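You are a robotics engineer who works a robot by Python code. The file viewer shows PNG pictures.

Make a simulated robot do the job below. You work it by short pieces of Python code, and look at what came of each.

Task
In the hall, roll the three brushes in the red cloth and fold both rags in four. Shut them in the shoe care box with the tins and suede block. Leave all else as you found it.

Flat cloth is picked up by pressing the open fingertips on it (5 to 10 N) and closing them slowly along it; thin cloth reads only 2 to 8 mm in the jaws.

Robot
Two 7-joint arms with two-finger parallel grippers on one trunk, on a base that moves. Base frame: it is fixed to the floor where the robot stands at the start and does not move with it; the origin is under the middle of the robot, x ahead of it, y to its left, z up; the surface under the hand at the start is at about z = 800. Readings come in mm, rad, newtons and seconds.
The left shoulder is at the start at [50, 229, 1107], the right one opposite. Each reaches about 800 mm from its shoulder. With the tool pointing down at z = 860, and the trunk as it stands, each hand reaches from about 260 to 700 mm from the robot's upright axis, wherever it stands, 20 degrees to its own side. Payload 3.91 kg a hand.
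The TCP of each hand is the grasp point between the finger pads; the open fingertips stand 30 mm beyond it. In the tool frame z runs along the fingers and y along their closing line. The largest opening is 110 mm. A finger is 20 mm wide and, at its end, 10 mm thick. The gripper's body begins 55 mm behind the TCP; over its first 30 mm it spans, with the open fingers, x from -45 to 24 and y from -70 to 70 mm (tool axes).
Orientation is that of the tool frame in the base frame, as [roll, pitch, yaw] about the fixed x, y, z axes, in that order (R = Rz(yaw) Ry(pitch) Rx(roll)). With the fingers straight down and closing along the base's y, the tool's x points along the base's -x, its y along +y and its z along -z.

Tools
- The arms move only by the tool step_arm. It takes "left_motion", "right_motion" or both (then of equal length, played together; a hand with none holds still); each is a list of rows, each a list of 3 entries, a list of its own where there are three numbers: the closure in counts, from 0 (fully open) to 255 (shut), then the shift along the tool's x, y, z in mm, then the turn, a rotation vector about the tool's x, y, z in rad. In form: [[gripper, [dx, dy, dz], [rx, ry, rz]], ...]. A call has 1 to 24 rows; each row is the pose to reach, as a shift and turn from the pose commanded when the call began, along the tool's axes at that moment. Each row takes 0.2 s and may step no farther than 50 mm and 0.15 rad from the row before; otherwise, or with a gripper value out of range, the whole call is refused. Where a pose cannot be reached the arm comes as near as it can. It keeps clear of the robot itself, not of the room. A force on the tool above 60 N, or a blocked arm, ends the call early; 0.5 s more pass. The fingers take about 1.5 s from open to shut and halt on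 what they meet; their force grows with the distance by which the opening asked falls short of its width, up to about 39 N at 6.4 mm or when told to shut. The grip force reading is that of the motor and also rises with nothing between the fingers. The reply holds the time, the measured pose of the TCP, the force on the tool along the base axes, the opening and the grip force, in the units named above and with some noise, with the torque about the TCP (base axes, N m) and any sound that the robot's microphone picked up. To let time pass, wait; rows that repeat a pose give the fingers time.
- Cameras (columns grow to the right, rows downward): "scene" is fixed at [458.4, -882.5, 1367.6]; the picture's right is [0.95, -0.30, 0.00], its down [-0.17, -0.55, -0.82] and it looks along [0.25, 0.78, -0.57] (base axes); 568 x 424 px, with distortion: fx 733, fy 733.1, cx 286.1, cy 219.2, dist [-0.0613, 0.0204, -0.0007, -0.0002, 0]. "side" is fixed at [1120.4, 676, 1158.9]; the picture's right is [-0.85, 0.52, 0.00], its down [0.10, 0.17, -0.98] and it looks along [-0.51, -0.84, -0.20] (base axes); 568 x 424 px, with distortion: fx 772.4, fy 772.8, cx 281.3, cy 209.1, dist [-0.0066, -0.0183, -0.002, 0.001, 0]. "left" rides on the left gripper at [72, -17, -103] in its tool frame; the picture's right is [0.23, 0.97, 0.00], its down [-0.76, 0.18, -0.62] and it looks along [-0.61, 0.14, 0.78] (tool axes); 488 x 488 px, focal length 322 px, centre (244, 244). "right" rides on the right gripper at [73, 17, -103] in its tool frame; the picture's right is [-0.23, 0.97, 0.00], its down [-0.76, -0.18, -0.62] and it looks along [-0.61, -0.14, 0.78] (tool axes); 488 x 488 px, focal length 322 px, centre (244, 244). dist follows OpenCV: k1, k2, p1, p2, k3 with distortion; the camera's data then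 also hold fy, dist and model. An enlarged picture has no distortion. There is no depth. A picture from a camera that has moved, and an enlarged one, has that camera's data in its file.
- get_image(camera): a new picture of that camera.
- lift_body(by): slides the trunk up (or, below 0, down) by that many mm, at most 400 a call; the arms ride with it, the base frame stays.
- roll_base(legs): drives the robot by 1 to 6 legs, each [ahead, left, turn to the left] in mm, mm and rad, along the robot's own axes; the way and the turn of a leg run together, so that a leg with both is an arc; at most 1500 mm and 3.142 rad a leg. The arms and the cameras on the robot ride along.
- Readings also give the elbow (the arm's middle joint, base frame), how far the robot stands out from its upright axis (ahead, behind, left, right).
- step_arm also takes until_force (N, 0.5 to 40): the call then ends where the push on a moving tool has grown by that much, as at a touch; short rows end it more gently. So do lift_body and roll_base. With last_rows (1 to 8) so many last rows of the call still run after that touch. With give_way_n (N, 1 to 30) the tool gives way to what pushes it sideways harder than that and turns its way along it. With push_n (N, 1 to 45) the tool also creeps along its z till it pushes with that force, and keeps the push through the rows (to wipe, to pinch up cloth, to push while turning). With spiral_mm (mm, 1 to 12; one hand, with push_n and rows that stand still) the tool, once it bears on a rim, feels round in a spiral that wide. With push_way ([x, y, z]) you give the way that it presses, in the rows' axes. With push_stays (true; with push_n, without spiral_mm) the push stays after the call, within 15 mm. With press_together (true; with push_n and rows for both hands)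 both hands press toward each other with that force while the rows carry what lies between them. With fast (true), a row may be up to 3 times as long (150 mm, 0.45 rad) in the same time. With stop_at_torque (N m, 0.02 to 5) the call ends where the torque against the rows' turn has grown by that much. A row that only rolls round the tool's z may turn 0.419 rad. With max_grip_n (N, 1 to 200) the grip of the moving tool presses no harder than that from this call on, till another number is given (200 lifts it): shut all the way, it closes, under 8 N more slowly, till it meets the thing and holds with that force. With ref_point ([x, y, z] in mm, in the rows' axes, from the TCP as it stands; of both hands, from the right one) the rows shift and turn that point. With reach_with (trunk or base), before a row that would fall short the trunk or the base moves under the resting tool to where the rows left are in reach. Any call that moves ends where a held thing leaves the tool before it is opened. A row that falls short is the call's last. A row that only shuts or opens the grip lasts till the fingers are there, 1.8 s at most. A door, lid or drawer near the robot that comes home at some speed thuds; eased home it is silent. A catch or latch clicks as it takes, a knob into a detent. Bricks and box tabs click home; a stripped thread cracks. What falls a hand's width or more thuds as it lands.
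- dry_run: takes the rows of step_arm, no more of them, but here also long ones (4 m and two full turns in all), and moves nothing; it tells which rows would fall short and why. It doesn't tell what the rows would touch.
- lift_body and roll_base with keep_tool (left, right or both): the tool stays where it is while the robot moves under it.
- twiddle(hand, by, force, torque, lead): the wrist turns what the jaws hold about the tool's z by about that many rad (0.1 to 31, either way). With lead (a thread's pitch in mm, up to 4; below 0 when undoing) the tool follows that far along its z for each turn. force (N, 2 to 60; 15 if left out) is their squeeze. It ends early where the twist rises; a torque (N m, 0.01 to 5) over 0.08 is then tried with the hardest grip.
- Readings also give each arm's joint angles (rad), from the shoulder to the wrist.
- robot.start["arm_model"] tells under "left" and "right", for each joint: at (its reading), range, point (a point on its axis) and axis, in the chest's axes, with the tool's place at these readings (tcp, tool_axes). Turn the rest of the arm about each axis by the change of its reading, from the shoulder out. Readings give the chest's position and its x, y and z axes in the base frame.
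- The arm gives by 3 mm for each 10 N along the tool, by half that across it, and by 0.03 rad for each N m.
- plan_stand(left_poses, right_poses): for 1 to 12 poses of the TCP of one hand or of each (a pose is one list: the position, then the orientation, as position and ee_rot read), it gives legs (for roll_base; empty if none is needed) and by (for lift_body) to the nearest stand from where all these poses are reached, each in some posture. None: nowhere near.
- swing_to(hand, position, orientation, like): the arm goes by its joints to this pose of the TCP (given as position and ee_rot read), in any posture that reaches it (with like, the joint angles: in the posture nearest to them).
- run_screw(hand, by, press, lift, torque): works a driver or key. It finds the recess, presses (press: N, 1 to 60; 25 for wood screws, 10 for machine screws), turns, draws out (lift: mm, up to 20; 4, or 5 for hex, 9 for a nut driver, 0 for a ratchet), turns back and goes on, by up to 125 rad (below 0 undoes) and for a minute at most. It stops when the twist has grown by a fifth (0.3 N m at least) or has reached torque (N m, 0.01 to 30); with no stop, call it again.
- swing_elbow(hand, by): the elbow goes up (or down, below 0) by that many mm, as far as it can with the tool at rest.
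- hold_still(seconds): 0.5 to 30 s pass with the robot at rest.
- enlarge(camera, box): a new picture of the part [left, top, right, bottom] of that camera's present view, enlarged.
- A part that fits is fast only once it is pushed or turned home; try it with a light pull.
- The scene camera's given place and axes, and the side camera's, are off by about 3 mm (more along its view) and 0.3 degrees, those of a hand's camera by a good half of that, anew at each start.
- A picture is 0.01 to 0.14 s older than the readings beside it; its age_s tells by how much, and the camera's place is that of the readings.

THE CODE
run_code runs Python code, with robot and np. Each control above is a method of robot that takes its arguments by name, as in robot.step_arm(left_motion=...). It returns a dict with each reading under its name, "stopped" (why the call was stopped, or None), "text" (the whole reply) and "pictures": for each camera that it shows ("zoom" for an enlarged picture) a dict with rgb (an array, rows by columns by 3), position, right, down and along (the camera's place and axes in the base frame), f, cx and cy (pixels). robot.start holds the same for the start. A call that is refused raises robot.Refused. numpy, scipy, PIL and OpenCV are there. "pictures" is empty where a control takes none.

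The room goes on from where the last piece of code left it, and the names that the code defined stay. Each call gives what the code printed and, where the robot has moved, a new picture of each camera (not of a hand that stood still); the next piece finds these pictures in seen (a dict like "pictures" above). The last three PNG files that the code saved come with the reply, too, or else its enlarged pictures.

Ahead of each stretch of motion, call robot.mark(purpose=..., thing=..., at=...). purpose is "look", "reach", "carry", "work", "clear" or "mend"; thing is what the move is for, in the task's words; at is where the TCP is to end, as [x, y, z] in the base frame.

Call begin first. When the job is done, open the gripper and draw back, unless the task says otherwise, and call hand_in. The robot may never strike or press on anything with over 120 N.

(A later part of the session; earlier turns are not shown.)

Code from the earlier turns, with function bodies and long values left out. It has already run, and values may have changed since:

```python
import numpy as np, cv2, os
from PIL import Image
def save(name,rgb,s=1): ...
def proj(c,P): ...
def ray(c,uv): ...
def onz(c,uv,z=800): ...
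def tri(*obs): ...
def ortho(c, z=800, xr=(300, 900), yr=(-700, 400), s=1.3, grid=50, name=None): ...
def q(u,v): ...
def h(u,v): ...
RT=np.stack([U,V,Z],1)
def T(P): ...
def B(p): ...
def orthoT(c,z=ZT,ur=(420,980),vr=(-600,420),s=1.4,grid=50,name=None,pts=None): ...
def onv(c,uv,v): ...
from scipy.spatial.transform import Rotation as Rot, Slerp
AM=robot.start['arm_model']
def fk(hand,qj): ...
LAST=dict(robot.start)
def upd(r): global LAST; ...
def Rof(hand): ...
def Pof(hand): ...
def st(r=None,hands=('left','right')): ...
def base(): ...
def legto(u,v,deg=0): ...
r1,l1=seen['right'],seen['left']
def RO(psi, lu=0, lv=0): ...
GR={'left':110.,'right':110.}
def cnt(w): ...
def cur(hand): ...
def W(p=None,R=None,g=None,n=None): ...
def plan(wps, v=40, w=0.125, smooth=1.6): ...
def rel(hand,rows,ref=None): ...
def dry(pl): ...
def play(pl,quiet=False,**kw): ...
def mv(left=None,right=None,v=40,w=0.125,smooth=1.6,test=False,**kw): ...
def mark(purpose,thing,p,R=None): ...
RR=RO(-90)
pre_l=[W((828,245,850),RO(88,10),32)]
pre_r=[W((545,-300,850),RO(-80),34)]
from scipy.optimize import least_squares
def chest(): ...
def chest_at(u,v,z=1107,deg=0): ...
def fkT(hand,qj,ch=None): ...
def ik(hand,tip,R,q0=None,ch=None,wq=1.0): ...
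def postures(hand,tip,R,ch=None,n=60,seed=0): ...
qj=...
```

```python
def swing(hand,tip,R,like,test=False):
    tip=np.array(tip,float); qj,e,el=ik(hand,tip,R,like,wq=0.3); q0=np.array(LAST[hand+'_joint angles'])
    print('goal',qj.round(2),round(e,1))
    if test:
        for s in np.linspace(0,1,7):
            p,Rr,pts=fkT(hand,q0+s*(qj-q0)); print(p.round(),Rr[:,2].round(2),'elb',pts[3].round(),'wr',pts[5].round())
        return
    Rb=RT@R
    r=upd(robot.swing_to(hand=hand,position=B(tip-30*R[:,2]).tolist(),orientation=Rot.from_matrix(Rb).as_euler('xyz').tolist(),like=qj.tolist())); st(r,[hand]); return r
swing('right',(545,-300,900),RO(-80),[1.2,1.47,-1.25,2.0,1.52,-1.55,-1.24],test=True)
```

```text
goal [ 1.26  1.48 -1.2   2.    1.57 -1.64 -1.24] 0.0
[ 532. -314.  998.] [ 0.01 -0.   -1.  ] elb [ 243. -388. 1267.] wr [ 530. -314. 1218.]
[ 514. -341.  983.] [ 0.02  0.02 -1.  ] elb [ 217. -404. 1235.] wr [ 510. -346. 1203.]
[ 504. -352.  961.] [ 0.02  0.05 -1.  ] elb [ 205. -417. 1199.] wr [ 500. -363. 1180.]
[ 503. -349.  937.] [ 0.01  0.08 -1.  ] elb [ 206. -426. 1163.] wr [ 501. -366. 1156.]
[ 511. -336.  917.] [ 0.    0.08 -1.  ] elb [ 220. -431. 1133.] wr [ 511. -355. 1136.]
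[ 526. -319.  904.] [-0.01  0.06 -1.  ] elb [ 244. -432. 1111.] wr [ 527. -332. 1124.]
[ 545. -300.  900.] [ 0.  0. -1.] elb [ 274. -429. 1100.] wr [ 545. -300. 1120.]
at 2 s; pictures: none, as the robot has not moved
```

```python
mark('reach','black brush',(545,-300,808))
swing('right',(545,-300,900),RO(-80),[1.2,1.47,-1.25,2.0,1.52,-1.55,-1.24])
pl=plan({'left':[W((826,245,850),RO(-92,10),32)],'right':[W((545,-300,840),RO(-80),34)]})
r=dry(pl)
if 'short' not in r['text']:
    mark('reach','cream brush',(830,245,808),RO(-92,10)); play(pl); base()
```

```text
goal [ 1.26  1.48 -1.2   2.    1.57 -1.64 -1.24] 0.0
right tcp [ 545.8 -299.7  929.8] tip [ 545.8 -299.7  899.8] z [-0. -0. -1.] x [ 0.18 -0.98  0.  ] F [ 0.2 -0.5 -0.1] w 109.9 ff 0.0 elb [ 276.  -428.1 1097.9] q [ 1.21  1.48 -1.14  2.    1.57 -1.65 -1.24]
14 rows; dry: every row is in reach
left tcp [820.6 245.  879. ] tip [825.9 245.  849.5] z [ 0.18  0.   -0.98] x [-0.03 -1.   -0.01] F [-0.1 -0.2  0.1] w 33.6 ff 0.2 elb [ 532.8  403.6 1088. ] q [ 1.51  0.28 -1.6   0.9  -1.7   1.36 -0.97]
right tcp [ 544.7 -300.   869.9] tip [ 544.6 -299.9  839.9] z [-0.  0. -1.] x [ 0.17 -0.98 -0.  ] F [ 0.5 -0.2 -0.1] w 34.8 ff 0.0 elb [ 275.1 -428.3 1091.3] q [ 1.09  1.48 -1.22  1.99  1.48 -1.47 -1.24]
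  > left joints allow a turn about the tool's z of: [1.92, -4.014]
  > right joints allow a turn about the tool's z of: [4.189, -1.745]
base [181.4 104.8   0. ] head 0.1 chest [ 179.6  107.8 1107.2] [-327.0, 176.0] [690.0, 300.0, 360.0, 600.0]
at 8 s; pictures: scene, right, left, side
```

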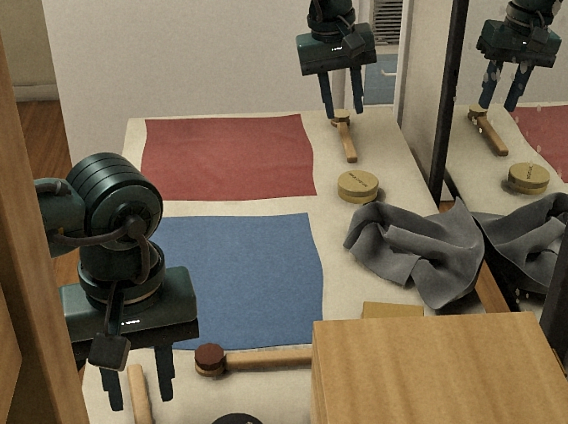

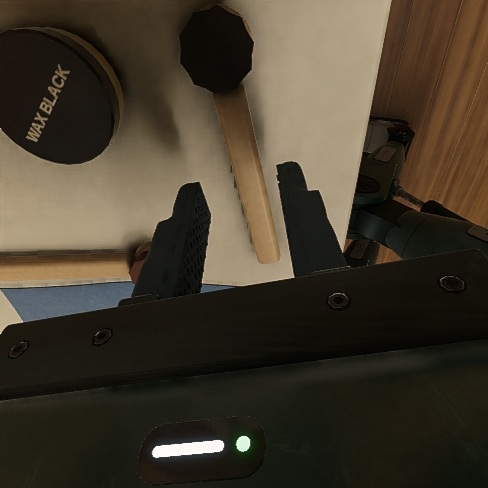

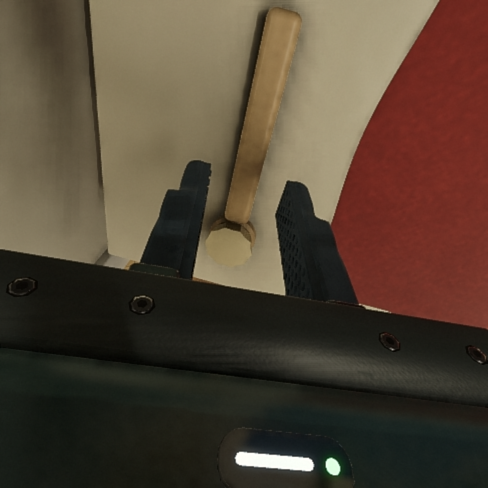

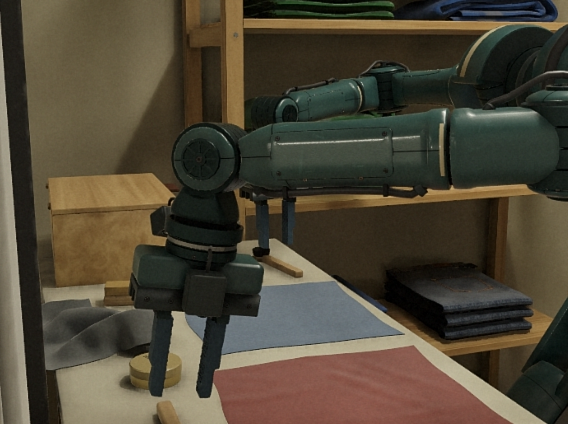

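```python
r2,l2=seen['right'],seen['left']
def o2(c1,c2,name,**kw):
    a=orthoT(c1,**kw[ 'a']); b=orthoT(c2,**kw['b']); im=Image.new('RGB',(a.width+b.width,max(a.height,b.height))); im.paste(a,(0,0)); im.paste(b,(a.width,0)); im.save(name)
o2(l2,r2,'o1.png',a=dict(z=815,ur=(770,890),vr=(150,340),s=4,grid=10),b=dict(z=815,ur=(485,605),vr=(-390,-200),s=4,grid=10))
print('black end',T(tri((r2,(269,260)),(r1,(336.5,66)))[0]),'head',T(tri((r2,(217,48)),(r1,(210,129)))[0]))
print('cream head',T(tri((l2,(229,246)),(l1,(357,299)))[0]))
for uv in [(375,118),(412,125),(400,180),(360,250)]: print(T(onz(r2,uv,100)))
```

```text
black end [ 531.5 -229.6  810.1] head [ 553.8 -353.9  821.6]
cream head [828.5 299.9 824.8]
[207.2 -82.8 100. ]
[104.4 -58.7 100. ]
[ 96.  105.1 100. ]
[169.2 374.6 100. ]
at 8 s; pictures: o1.png
```

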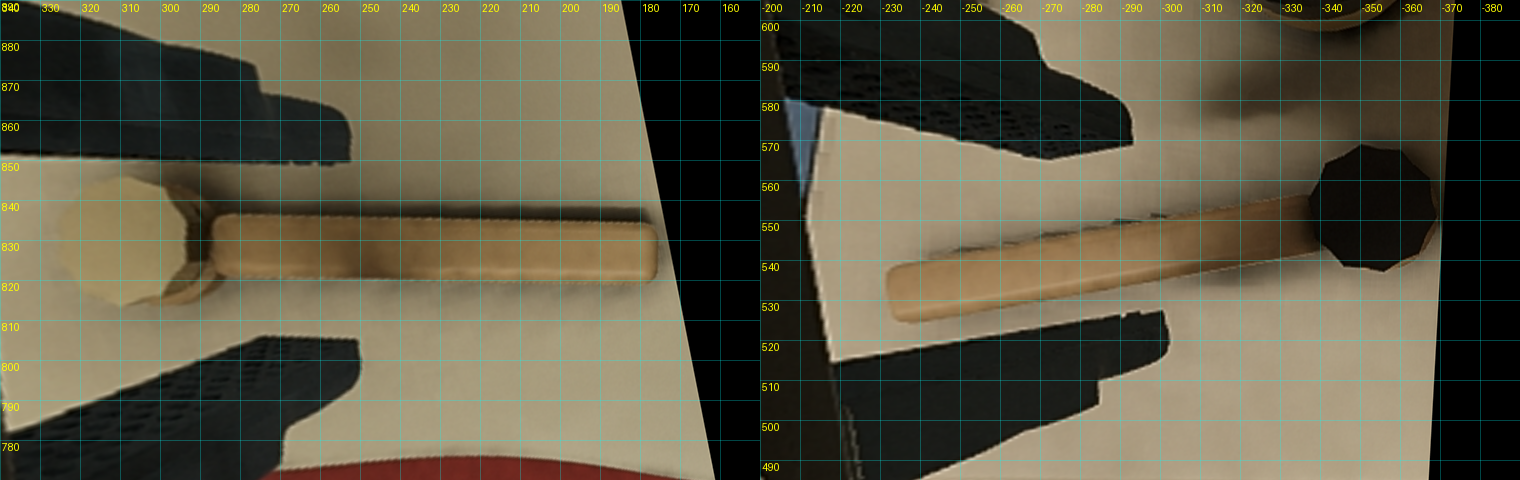

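```python
mark('reach','cream brush',(828.5,247,806),RO(-91,6))
r=mv([W((828.5,247,813),RO(-91,6),30)],[W((543.7,-300,811),RO(-80),32)],v=20,smooth=1.0)
def touch(hand,dz=16,f=3,step=3,way=(0,0,-1),**kw):
    p,R=cur(hand); n=int(np.ceil(dz/step)); way=np.array(way,float)
    pl={hand:[(p+way*dz*(i+1)/n,R,GR[hand]) for i in range(n)]}
    return play(pl,until_force=f,**kw)
r=touch('left',14)
mark('reach','black brush',(543.7,-300,806))
r=touch('right',14)
```

```text
left tcp [825.4 247.1 843.7] tip [828.5 246.9 813.9] z [ 0.1  -0.01 -0.99] x [-0.02 -1.    0.  ] F [-0.1 -0.3  0.4] w 30.5 ff 0.0 elb [ 535.6  375.5 1069.9] q [ 1.45  0.19 -1.6   0.7  -1.66  1.36 -1.07]
right tcp [ 543.7 -299.7  841.6] tip [ 543.9 -299.7  811.6] z [ 0.01  0.   -1.  ] x [ 0.18 -0.98  0.  ] F [ 0.  -0.2  0. ] w 31.7 ff 0.0 elb [ 275.9 -427.9 1086. ] q [ 1.03  1.47 -1.25  1.98  1.43 -1.39 -1.23]
  > left joints allow a turn about the tool's z of: [1.92, -4.014]
  > right joints allow a turn about the tool's z of: [4.189, -1.745]
STOPPED: stopped in row 5 (left hand): the force on the tool changed by as much as was asked; the commanded pose now lies on the row's line, as far along as the tool got
left tcp [824.8 247.3 832.4] tip [827.9 247.2 802.6] z [ 0.1  -0.   -0.99] x [-0.02 -1.    0.  ] F [-0.  -0.3  0.5] w 30.5 ff 0.1 elb [ 534.8  374.4 1064. ] q [ 1.43  0.19 -1.6   0.68 -1.66  1.34 -1.08]
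  > left joints allow a turn about the tool's z of: [1.92, -4.014]
  > stopped in row 5 (left hand): the force on the tool changed by as much as was asked; the commanded pose now lies on the row's line, as far along as the tool got
STOPPED: stopped in row 5 (right hand): the force on the tool changed by as much as was asked; the commanded pose now lies on the row's line, as far along as the tool got
right tcp [ 544.  -300.1  831.3] tip [ 544.2 -300.   801.3] z [ 0.01  0.   -1.  ] x [ 0.17 -0.98  0.  ] F [ 0.2 -0.3  0.8] w 31.7 ff 0.1 elb [ 278.  -427.6 1083.9] q [ 1.01  1.46 -1.26  1.97  1.42 -1.36 -1.23]
  > right joints allow a turn about the tool's z of: [4.189, -1.745]
  > stopped in row 5 (right hand): the force on the tool changed by as much as was asked; the commanded pose now lies on the row's line, as far along as the tool got
at 13 s; pictures: scene, right, left, side
```

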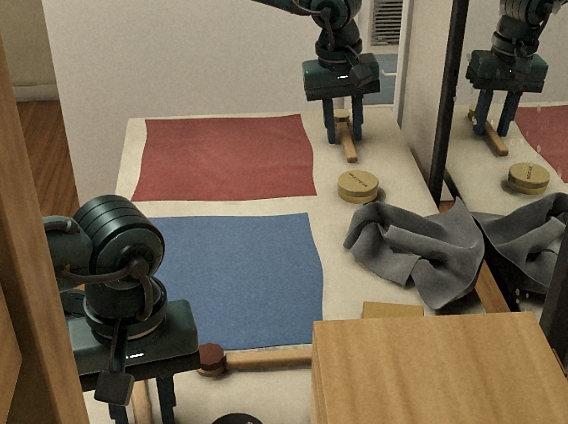

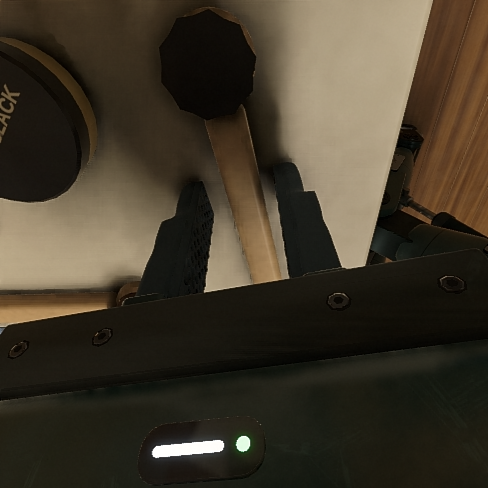

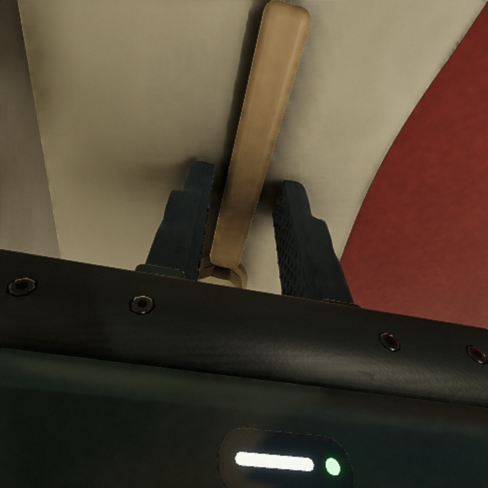

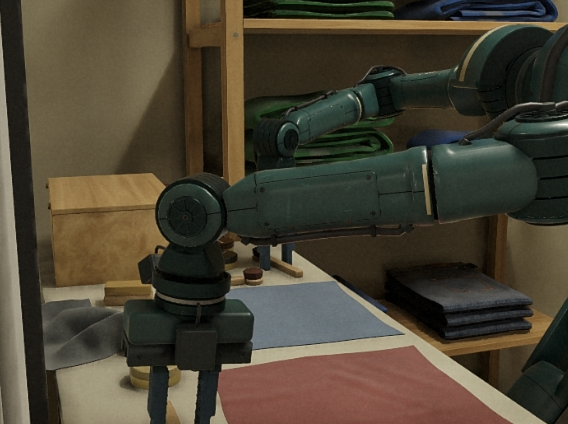

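```python
def grip(**hw):
    kw={k_:hw.pop(k_) for k_ in list(hw) if k_ not in('left','right')}
    pl={hd:[(*cur(hd),g)] for hd,g in hw.items()}
    return play(pl,**kw)
pl_,Rl_=cur('left'); pr_,Rr_=cur('right')
pl={'left':[(pl_+[0,0,1.0],Rl_,g) for g in (22,0,0,0)],'right':[(pr_+[0,0,3.0],Rr_,g) for g in (22,0,0,0)]}
r=play(pl,max_grip_n=18)
```

```text
left tcp [824.8 247.4 833.8] tip [827.9 247.2 804. ] z [ 0.1  -0.01 -0.99] x [-0.02 -1.    0.  ] F [ 0.2 -0.2  0.2] w 15.1 ff 19.0 elb [ 535.8  374.6 1064.9] q [ 1.44  0.19 -1.6   0.69 -1.66  1.34 -1.08]
right tcp [ 543.7 -300.1  834.6] tip [ 543.8 -300.1  804.6] z [ 0.01  0.   -1.  ] x [ 0.18 -0.98  0.  ] F [ 0.1  0.  -0.2] w 15.1 ff 18.5 elb [ 277.1 -427.7 1085.2] q [ 1.02  1.46 -1.25  1.97  1.42 -1.37 -1.23]
  > left joints allow a turn about the tool's z of: [1.92, -4.014]
  > right joints allow a turn about the tool's z of: [4.189, -1.745]
at 14 s; pictures: scene, right, left, side
```

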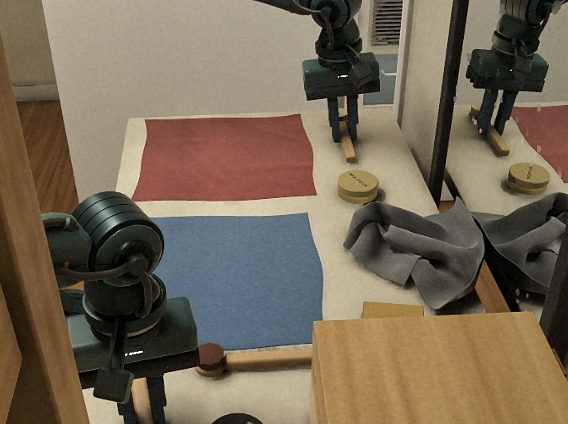

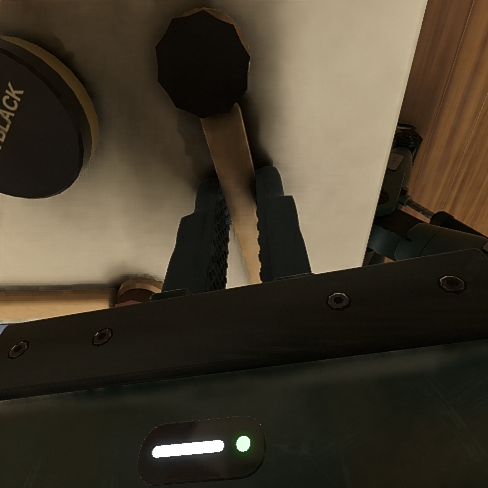

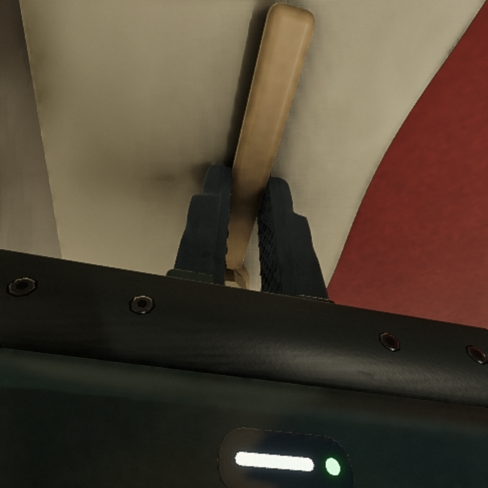

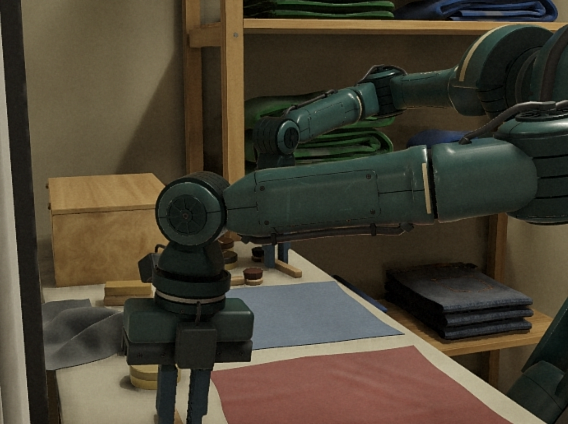

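```python
R9=RO(-90)
pl=plan({'left':[W((822,246,845)),W((620,234,845),R9),W((614,234,808),n=2.5)],
         'right':[W((545,-298,855)),W((590,-120,860),RO(-86)),W((605,-50,860),R9)]})
r=dry(pl)
if 'short' not in r['text']:
    mark('carry','cream brush',(614,234,808)); play(pl)
```

```text
11 rows; dry: every row is in reach
left tcp [613.8 234.7 837.6] tip [614.  234.9 807.6] z [ 0.01  0.   -1.  ] x [-0.01 -1.   -0.  ] F [ 0.  -0.1  0. ] w 15.1 ff 19.0 elb [ 488.8  504.6 1068.9] q [ 1.43  0.64 -1.65  1.83 -1.73  1.44 -0.37]
right tcp [605.3 -49.8 889.6] tip [605.3 -49.8 859.6] z [-0.  0. -1.] x [ 0. -1. -0.] F [-0.1 -0.5  0.1] w 15.1 ff 18.4 elb [ 462.7 -310.6 1029.1] q [ 1.22  0.71 -1.23  1.92  1.36 -1.75 -0.44]
  > left joints allow a turn about the tool's z of: [2.618, -3.316]
  > right joints allow a turn about the tool's z of: [3.491, -2.618]
at 17 s; pictures: scene, right, left, side
```

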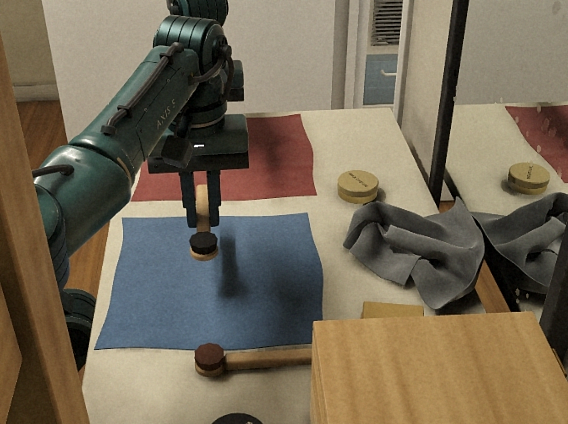

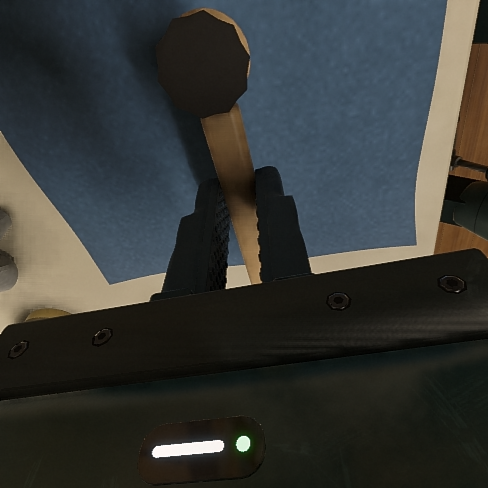

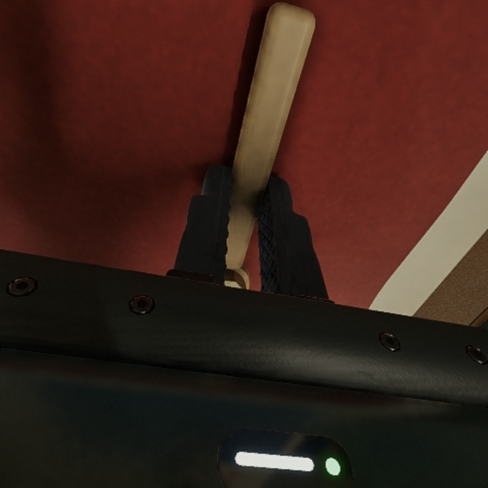

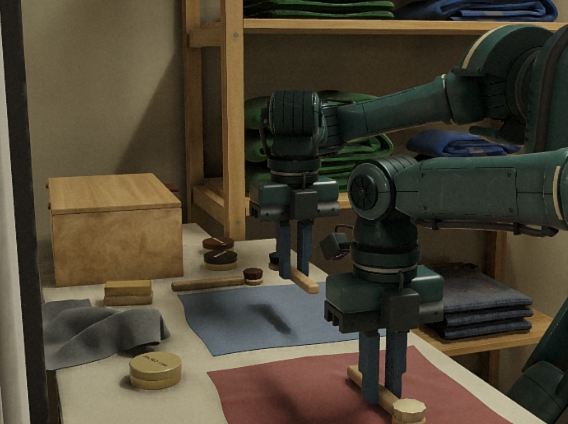

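```python
mark('clear','cream brush',(560,400,880))
grip(left=32,quiet=True)
pl=plan({'left':[W((614,238,850)),W((560,400,880),g=40),W(n=1.5)],
         'right':[W((610,-10,860)),W((629,160,858)),W((632,197,832))]})
r=dry(pl)
if 'short' not in r['text']:
    mark('carry','black brush',(632,197,818)); play(pl)
```

```text
9 rows; dry: every row is in reach
left tcp [561.3 400.5 909.9] tip [561.3 400.5 879.9] z [ 0.  0. -1.] x [-0. -1. -0.] F [ 0.1 -0.3 -0.1] w 39.1 ff 0.0 elb [ 356.7  620.9 1105.9] q [ 1.56  1.22 -1.58  2.1  -1.59  1.55 -0.68]
right tcp [632.6 196.7 861.1] tip [632.7 196.8 831.1] z [ 0.  0. -1.] x [ 0. -1. -0.] F [ 0.5  0.2 -0.4] w 15.1 ff 18.1 elb [ 527.   -84.3 1025. ] q [ 1.29 -0.06 -1.37  1.26  1.23 -1.68 -0.3 ]
  > left joints allow a turn about the tool's z of: [2.269, -3.665]
  > right joints allow a turn about the tool's z of: [3.491, -2.618]
at 20 s; pictures: scene, right, left, side
```

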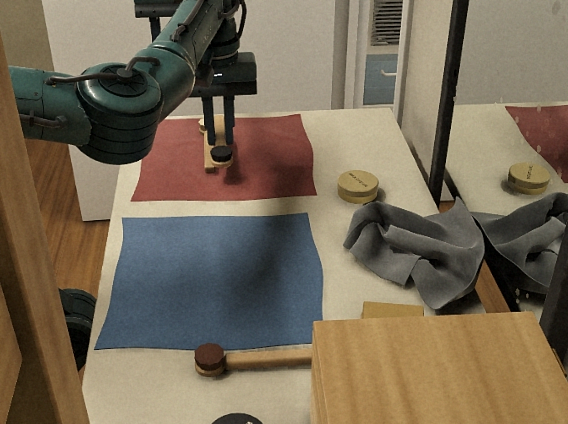

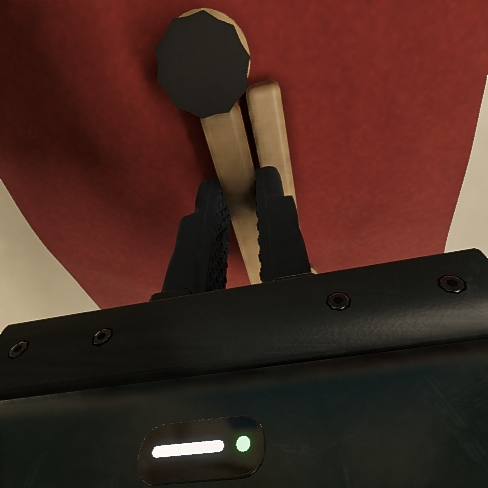

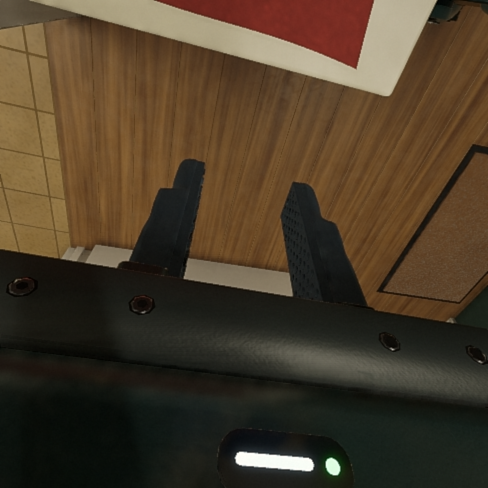

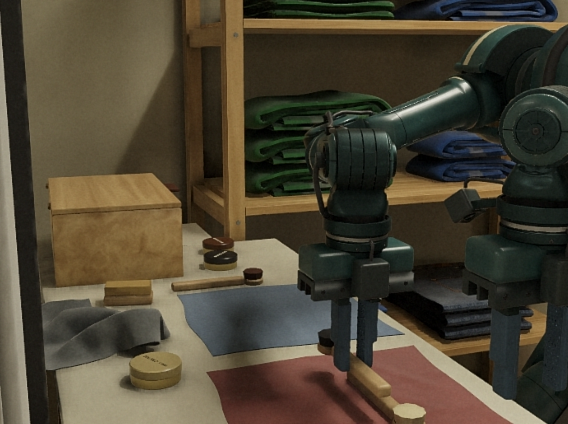

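```python
c=seen['right']
o2(c,c,'o1.png',a=dict(z=815,ur=(570,690),vr=(110,300),s=4,grid=10),b=dict(z=839.5,ur=(570,690),vr=(110,300),s=4,grid=10))
```

```text
at 20 s; pictures: o1.png
```

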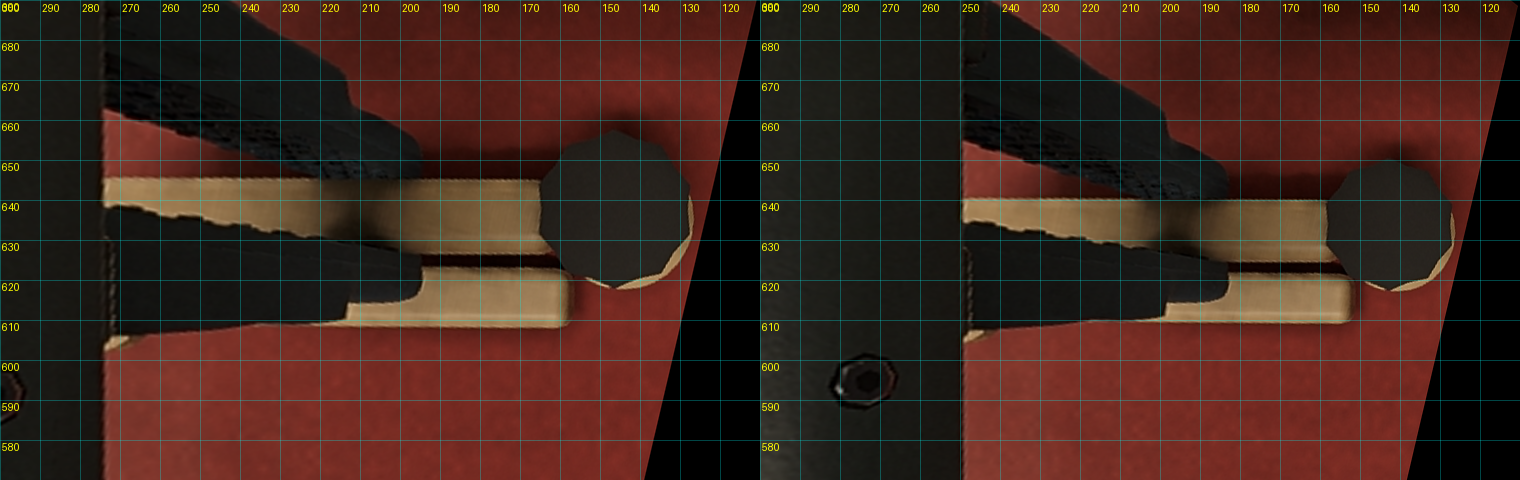

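```python
mv(None,[W((633.3,195,817.5))],v=12,smooth=0.8,quiet=True)
mark('clear','black brush',(633,195,850))
grip(right=28,quiet=True)
pl=plan({'right':[W((633,185,860)),W((652,-215,866),RO(-172),30),W((657,-229,835),RO(180))]})
r=dry(pl)
if 'short' not in r['text']:
    mark('reach','brown brush',(659,-229,804)); play(pl)
c=seen['right']
```

```text
16 rows; dry: every row is in reach
right tcp [ 656.5 -228.9  866.2] tip [ 656.4 -228.9  836.2] z [-0.01 -0.   -1.  ] x [-1.  0.  0.] F [-0.  -0.4  0. ] w 31.2 ff 0.1 elb [ 395.5 -375.  1042.1] q [ 1.15  1.02 -1.16  1.65  1.36 -1.64  0.58]
  > right joints allow a turn about the tool's z of: [2.443, -3.491]
at 25 s; pictures: scene, right, side
```

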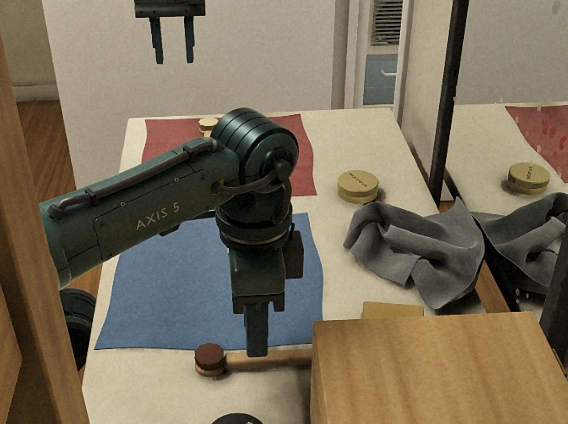

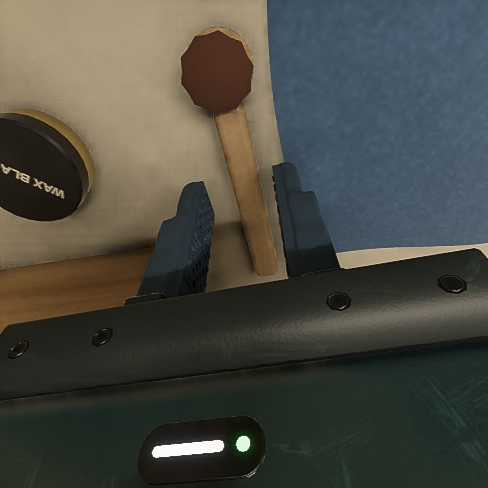

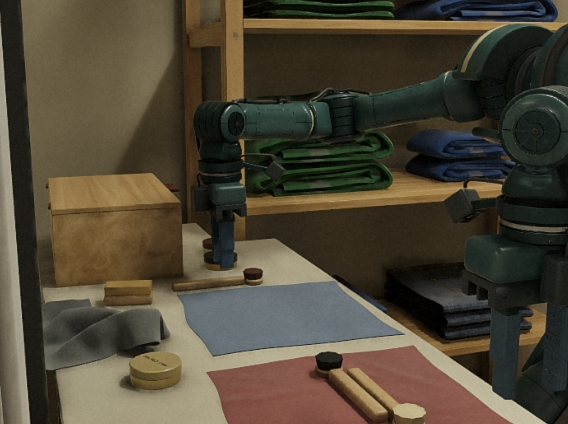

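```python
print(T(onz(c,(232,116),813)),T(onz(c,(265,272),813)),T(onz(c,(217,71),823)))
pa=T(onz(c,(232,116),813)); pb=T(onz(c,(265,272),813)); vv=np.interp(659,[pa[0],pb[0]],[pa[1],pb[1]]); print(vv)
assert abs(vv+229)<4
mv(None,[W((659,vv,804.5),RO(180),29)],v=18,smooth=1,quiet=True)
r=grip(right=0)
if 12<LAST['right_grip_width']<18:
    pl=plan({'right':[W((655,vv+3,862)),W((630,200,866),RO(-93,0,4)),W((625,227,842),RO(-90,0,5))]})
    r=dry(pl)
    if 'short' not in r['text']:
        mark('carry','brown brush',(625,227,825)); play(pl)
```

```text
[630.9 168.1 813. ] [634.7 267.3 813. ] [631.2 147.3 823. ]
267.3
Traceback (most recent call last):
  File "code20", line 4, in <module>
    assert abs(vv+229)<4
           ^^^^^^^^^^^^^
AssertionError
at 25 s; pictures: none, as the robot has not moved
```

```python
c=seen['right']
pa=T(onz(c,(232,116),813)); pb=T(onz(c,(265,272),813)); vv=np.interp(659,[pa[0],pb[0]],[pa[1],pb[1]]); print(pa,pb,vv,T(onz(c,(217,71),823)))
assert abs(vv+229)<4
mv(None,[W((659,vv,804.5),RO(180),29)],v=18,smooth=1,quiet=True)
r=grip(right=0)
if 12<LAST['right_grip_width']<18:
    pl=plan({'right':[W((655,vv+3,862)),W((630,200,866),RO(-93,0,4)),W((625,227,842),RO(-90,0,5))]})
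    r=dry(pl)
    if 'short' not in r['text']:
        mark('carry','brown brush',(625,227,825)); play(pl)
```

```text
[ 627.9 -227.8  813. ] [ 729.9 -231.8  813. ] -229.01960784313727 [ 606.5 -228.2  823. ]
right tcp [ 659.5 -228.7  834.9] tip [ 659.5 -228.8  804.9] z [ 0. -0. -1.] x [-1.  0. -0.] F [ 0.3 -0.   0.2] w 15.1 ff 19.0 elb [ 395.  -371.8 1031. ] q [ 1.09  1.   -1.18  1.62  1.31 -1.57  0.57]
  > right joints allow a turn about the tool's z of: [2.443, -3.491]
17 rows; dry: every row is in reach
right tcp [622.9 223.9 873.2] tip [623.  226.6 843.3] z [ 0.01  0.09 -1.  ] x [ 0.   -1.   -0.09] F [ 0.5 -0.1 -0.1] w 15.1 ff 19.1 elb [ 527.3  -77.  1033. ] q [ 1.31 -0.08 -1.38  1.28  1.28 -1.6  -0.26]
  > right joints allow a turn about the tool's z of: [3.491, -2.618]
at 31 s; pictures: scene, right, side
```

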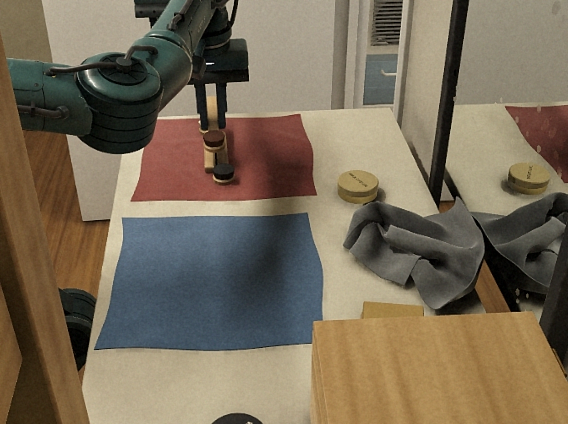

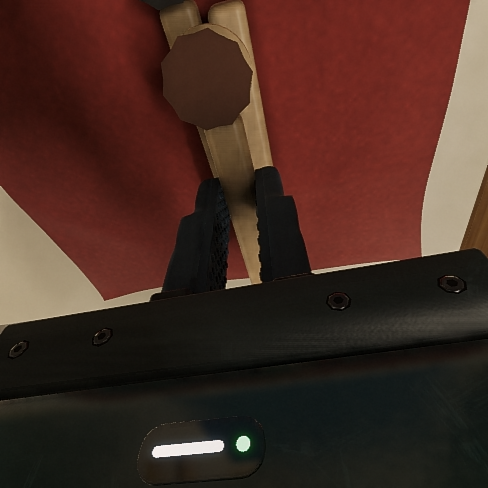

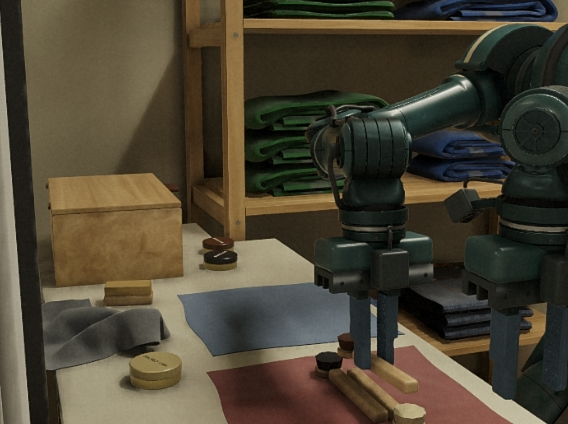

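```python
p,R=cur('right')
pl={'right':[(np.array([624,227,z_]),R,0) for z_ in (838,833,829,826,823,821)]}
r=play(pl,until_force=1.5)
mark('clear','brown brush',(620,222,862))
grip(right=30,quiet=True)
pl=plan({'right':[W((622,222,862)),W((540,128,850),R9,36),W((534,124,812))],
         'left':[W((556,395,880)),W((541,312,850),R9,36),W((539,304,812))]})
r=dry(pl)
if 'short' not in r['text']:
    mark('reach','red cloth',(534,124,803)); play(pl)
```

```text
STOPPED: stopped in row 6 (right hand): the force on the tool changed by as much as was asked; the commanded pose now lies on the row's line, as far along as the tool got
right tcp [624.1 224.5 851.3] tip [624.2 227.1 821.4] z [ 0.01  0.09 -1.  ] x [ 0.   -1.   -0.09] F [ 0.1 -0.1  0.5] w 15.1 ff 19.0 elb [ 524.3  -75.6 1023. ] q [ 1.28 -0.09 -1.4   1.25  1.25 -1.57 -0.27]
  > right joints allow a turn about the tool's z of: [3.491, -2.618]
  > stopped in row 6 (right hand): the force on the tool changed by as much as was asked; the commanded pose now lies on the row's line, as far along as the tool got
7 rows; dry: every row is in reach
right tcp [534.  123.6 841.9] tip [533.9 123.8 811.9] z [-0.  0. -1.] x [ 0. -1. -0.] F [0.  0.  0.1] w 36.0 ff 0.0 elb [ 514.7 -174.9  997.9] q [ 1.19  0.24 -1.44  1.85  1.23 -1.7  -0.  ]
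left tcp [538.8 304.1 841.7] tip [538.8 304.1 811.7] z [ 0.  0. -1.] x [-0. -1. -0.] F [ 0.1 -0.3  0.2] w 36.0 ff 0.1 elb [ 423.2  577.6 1074. ] q [ 1.4   0.96 -1.66  2.17 -1.78  1.45 -0.34]
  > left joints allow a turn about the tool's z of: [2.618, -3.316]
  > right joints allow a turn about the tool's z of: [3.142, -2.967]
at 35 s; pictures: scene, right, left, side
```

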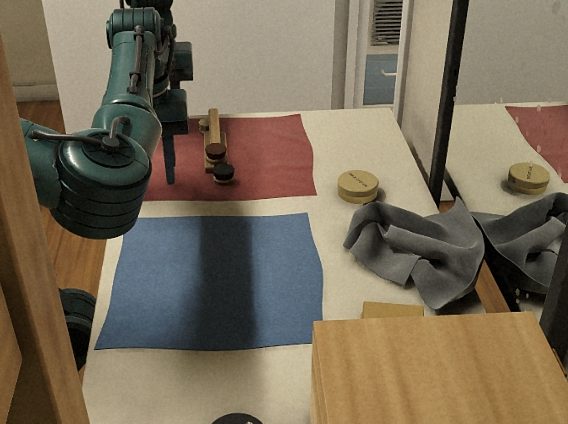

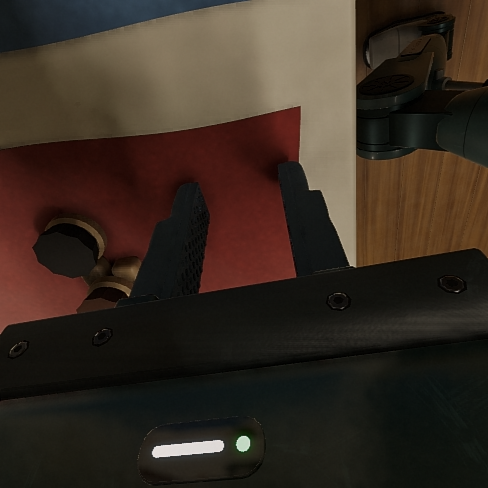

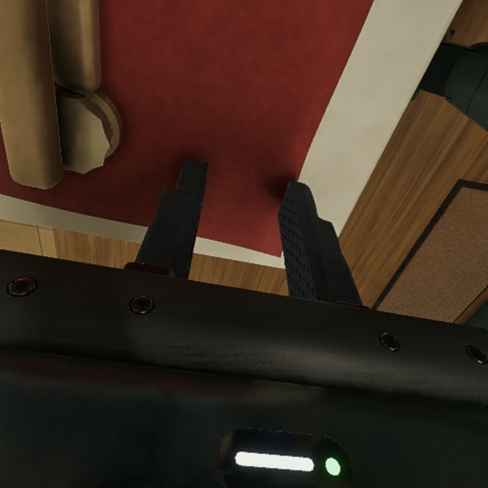

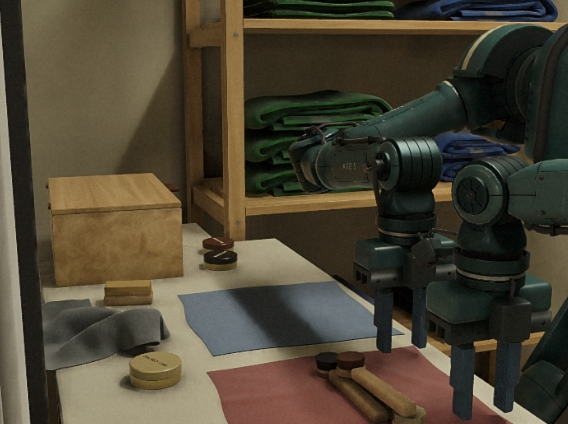

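```python
def press(hands,f=7,n=4,dz=0):
    pl={}
    for hd in hands:
        p,R=cur(hd); pl[hd]=[(p-[0,0,dz],R,GR[hd])]*n
    return play(pl,push_n=f,max_grip_n=200)
def closeslow(hands,f=7,n=9,shift=None,hold=2):
    pl={}
    for hd in hands:
        p,R=cur(hd); g0=GR[hd]; s=np.zeros(3) if shift is None else np.array(shift[hd],float)
        pl[hd]=[(p+s*(i+1)/n,R,g0*(1-(i+1)/n)) for i in range(n)]+[(p+s,R,0)]*hold
    return play(pl,push_n=f,max_grip_n=200)
r=press(['left','right'],dz=5)
```

```text
left tcp [538.8 304.2 831.1] tip [538.9 304.3 801.1] z [ 0.  0. -1.] x [-0. -1. -0.] F [-0.   1.   7.2] w 36.0 ff 0.1 elb [ 423.4  576.6 1068.9] q [ 1.38  0.95 -1.67  2.16 -1.81  1.43 -0.34]
right tcp [534.2 124.  830.6] tip [534.1 124.1 800.6] z [-0.  0. -1.] x [ 0. -1. -0.] F [ 0.  -1.5 10.1] w 36.0 ff 0.1 elb [ 512.8 -175.4  992.9] q [ 1.18  0.24 -1.46  1.84  1.21 -1.68 -0.02]
  > left joints allow a turn about the tool's z of: [2.618, -3.316]
  > right joints allow a turn about the tool's z of: [3.142, -2.967]
at 36 s; pictures: scene, right, left, side
```

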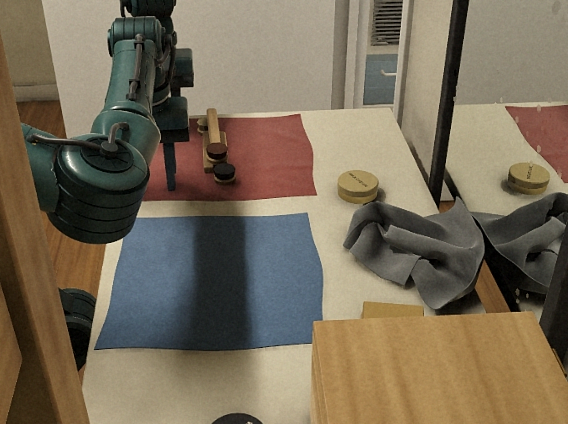

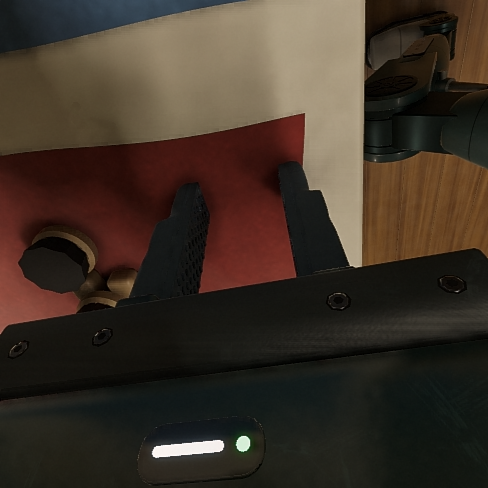

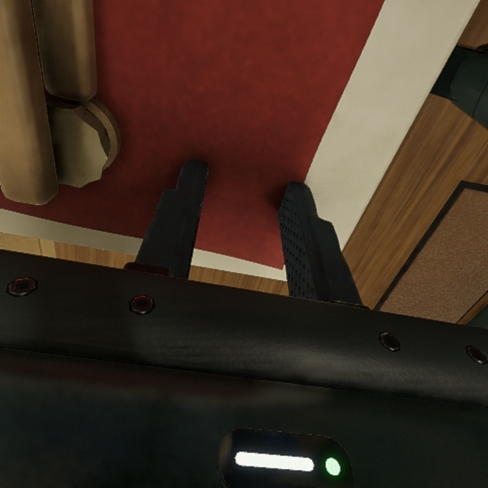

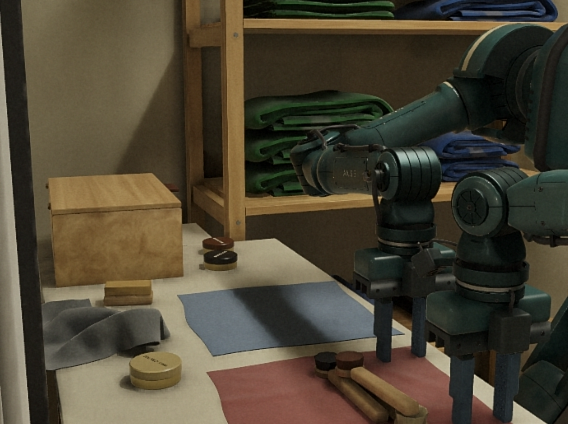

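```python
mark('work','red cloth',(534,124,801))
r=closeslow(['left','right'])
```

```text
left tcp [538.8 303.9 831.1] tip [538.8 303.8 801.1] z [ 0. -0. -1.] x [ 0. -1.  0.] F [-0.4  0.8  7.5] w 1.7 ff 38.9 elb [ 422.1  577.6 1068. ] q [ 1.37  0.95 -1.66  2.16 -1.81  1.43 -0.34]
right tcp [534.5 124.5 830.5] tip [534.4 124.8 800.5] z [-0.    0.01 -1.  ] x [ 0.   -1.   -0.01] F [ 0.  -0.6  5.9] w 1.7 ff 38.8 elb [ 512.5 -175.4  991.9] q [ 1.18  0.24 -1.45  1.84  1.2  -1.68 -0.02]
  > left joints allow a turn about the tool's z of: [2.618, -3.316]
  > right joints allow a turn about the tool's z of: [3.142, -2.967]
at 41 s; pictures: scene, right, left, side
```

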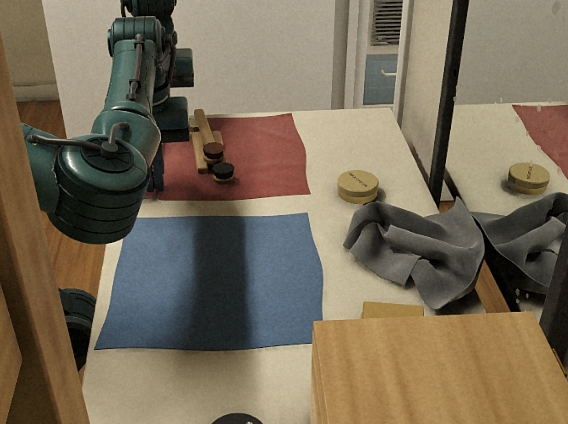

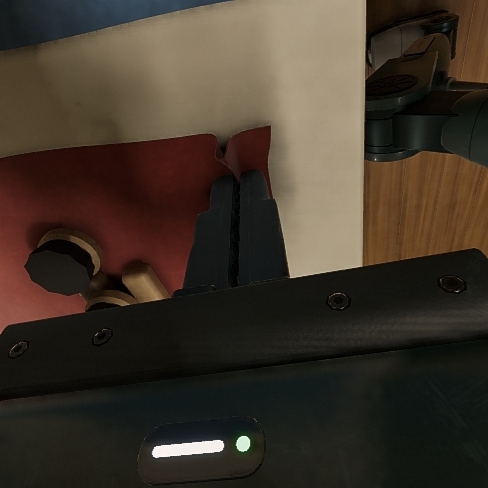

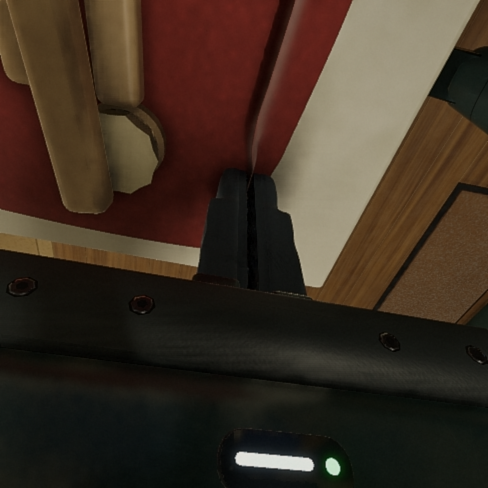

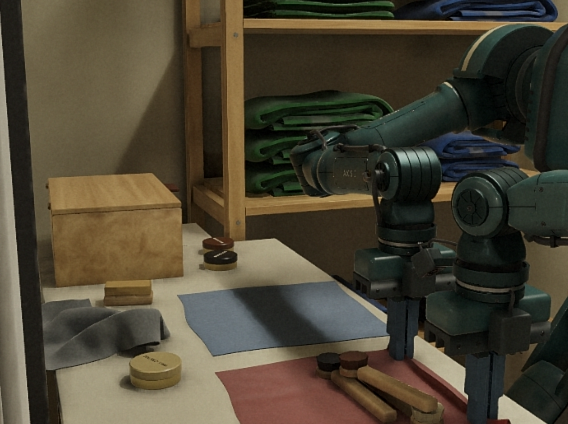

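```python
def zoom(cam,box,name=None,gain=1.0,s=2):
    z=robot.enlarge(camera=cam,box=box)['pictures']['zoom']
    if name: save(name,np.clip(z['rgb']*float(gain),0,255).astype(np.uint8),s)
    return z
za=zoom('scene',[130,95,330,215],'za.png',1.2)
zb=zoom('side',[290,320,490,424],'zb.png',1.8)
o2(seen['left'],seen['right'],'o1.png',a=dict(z=815,ur=(490,700),vr=(200,360),s=4,grid=10),b=dict(z=815,ur=(490,700),vr=(60,220),s=4,grid=10))
```

```text
at 41 s; pictures: za.png, zb.png, o1.png
```

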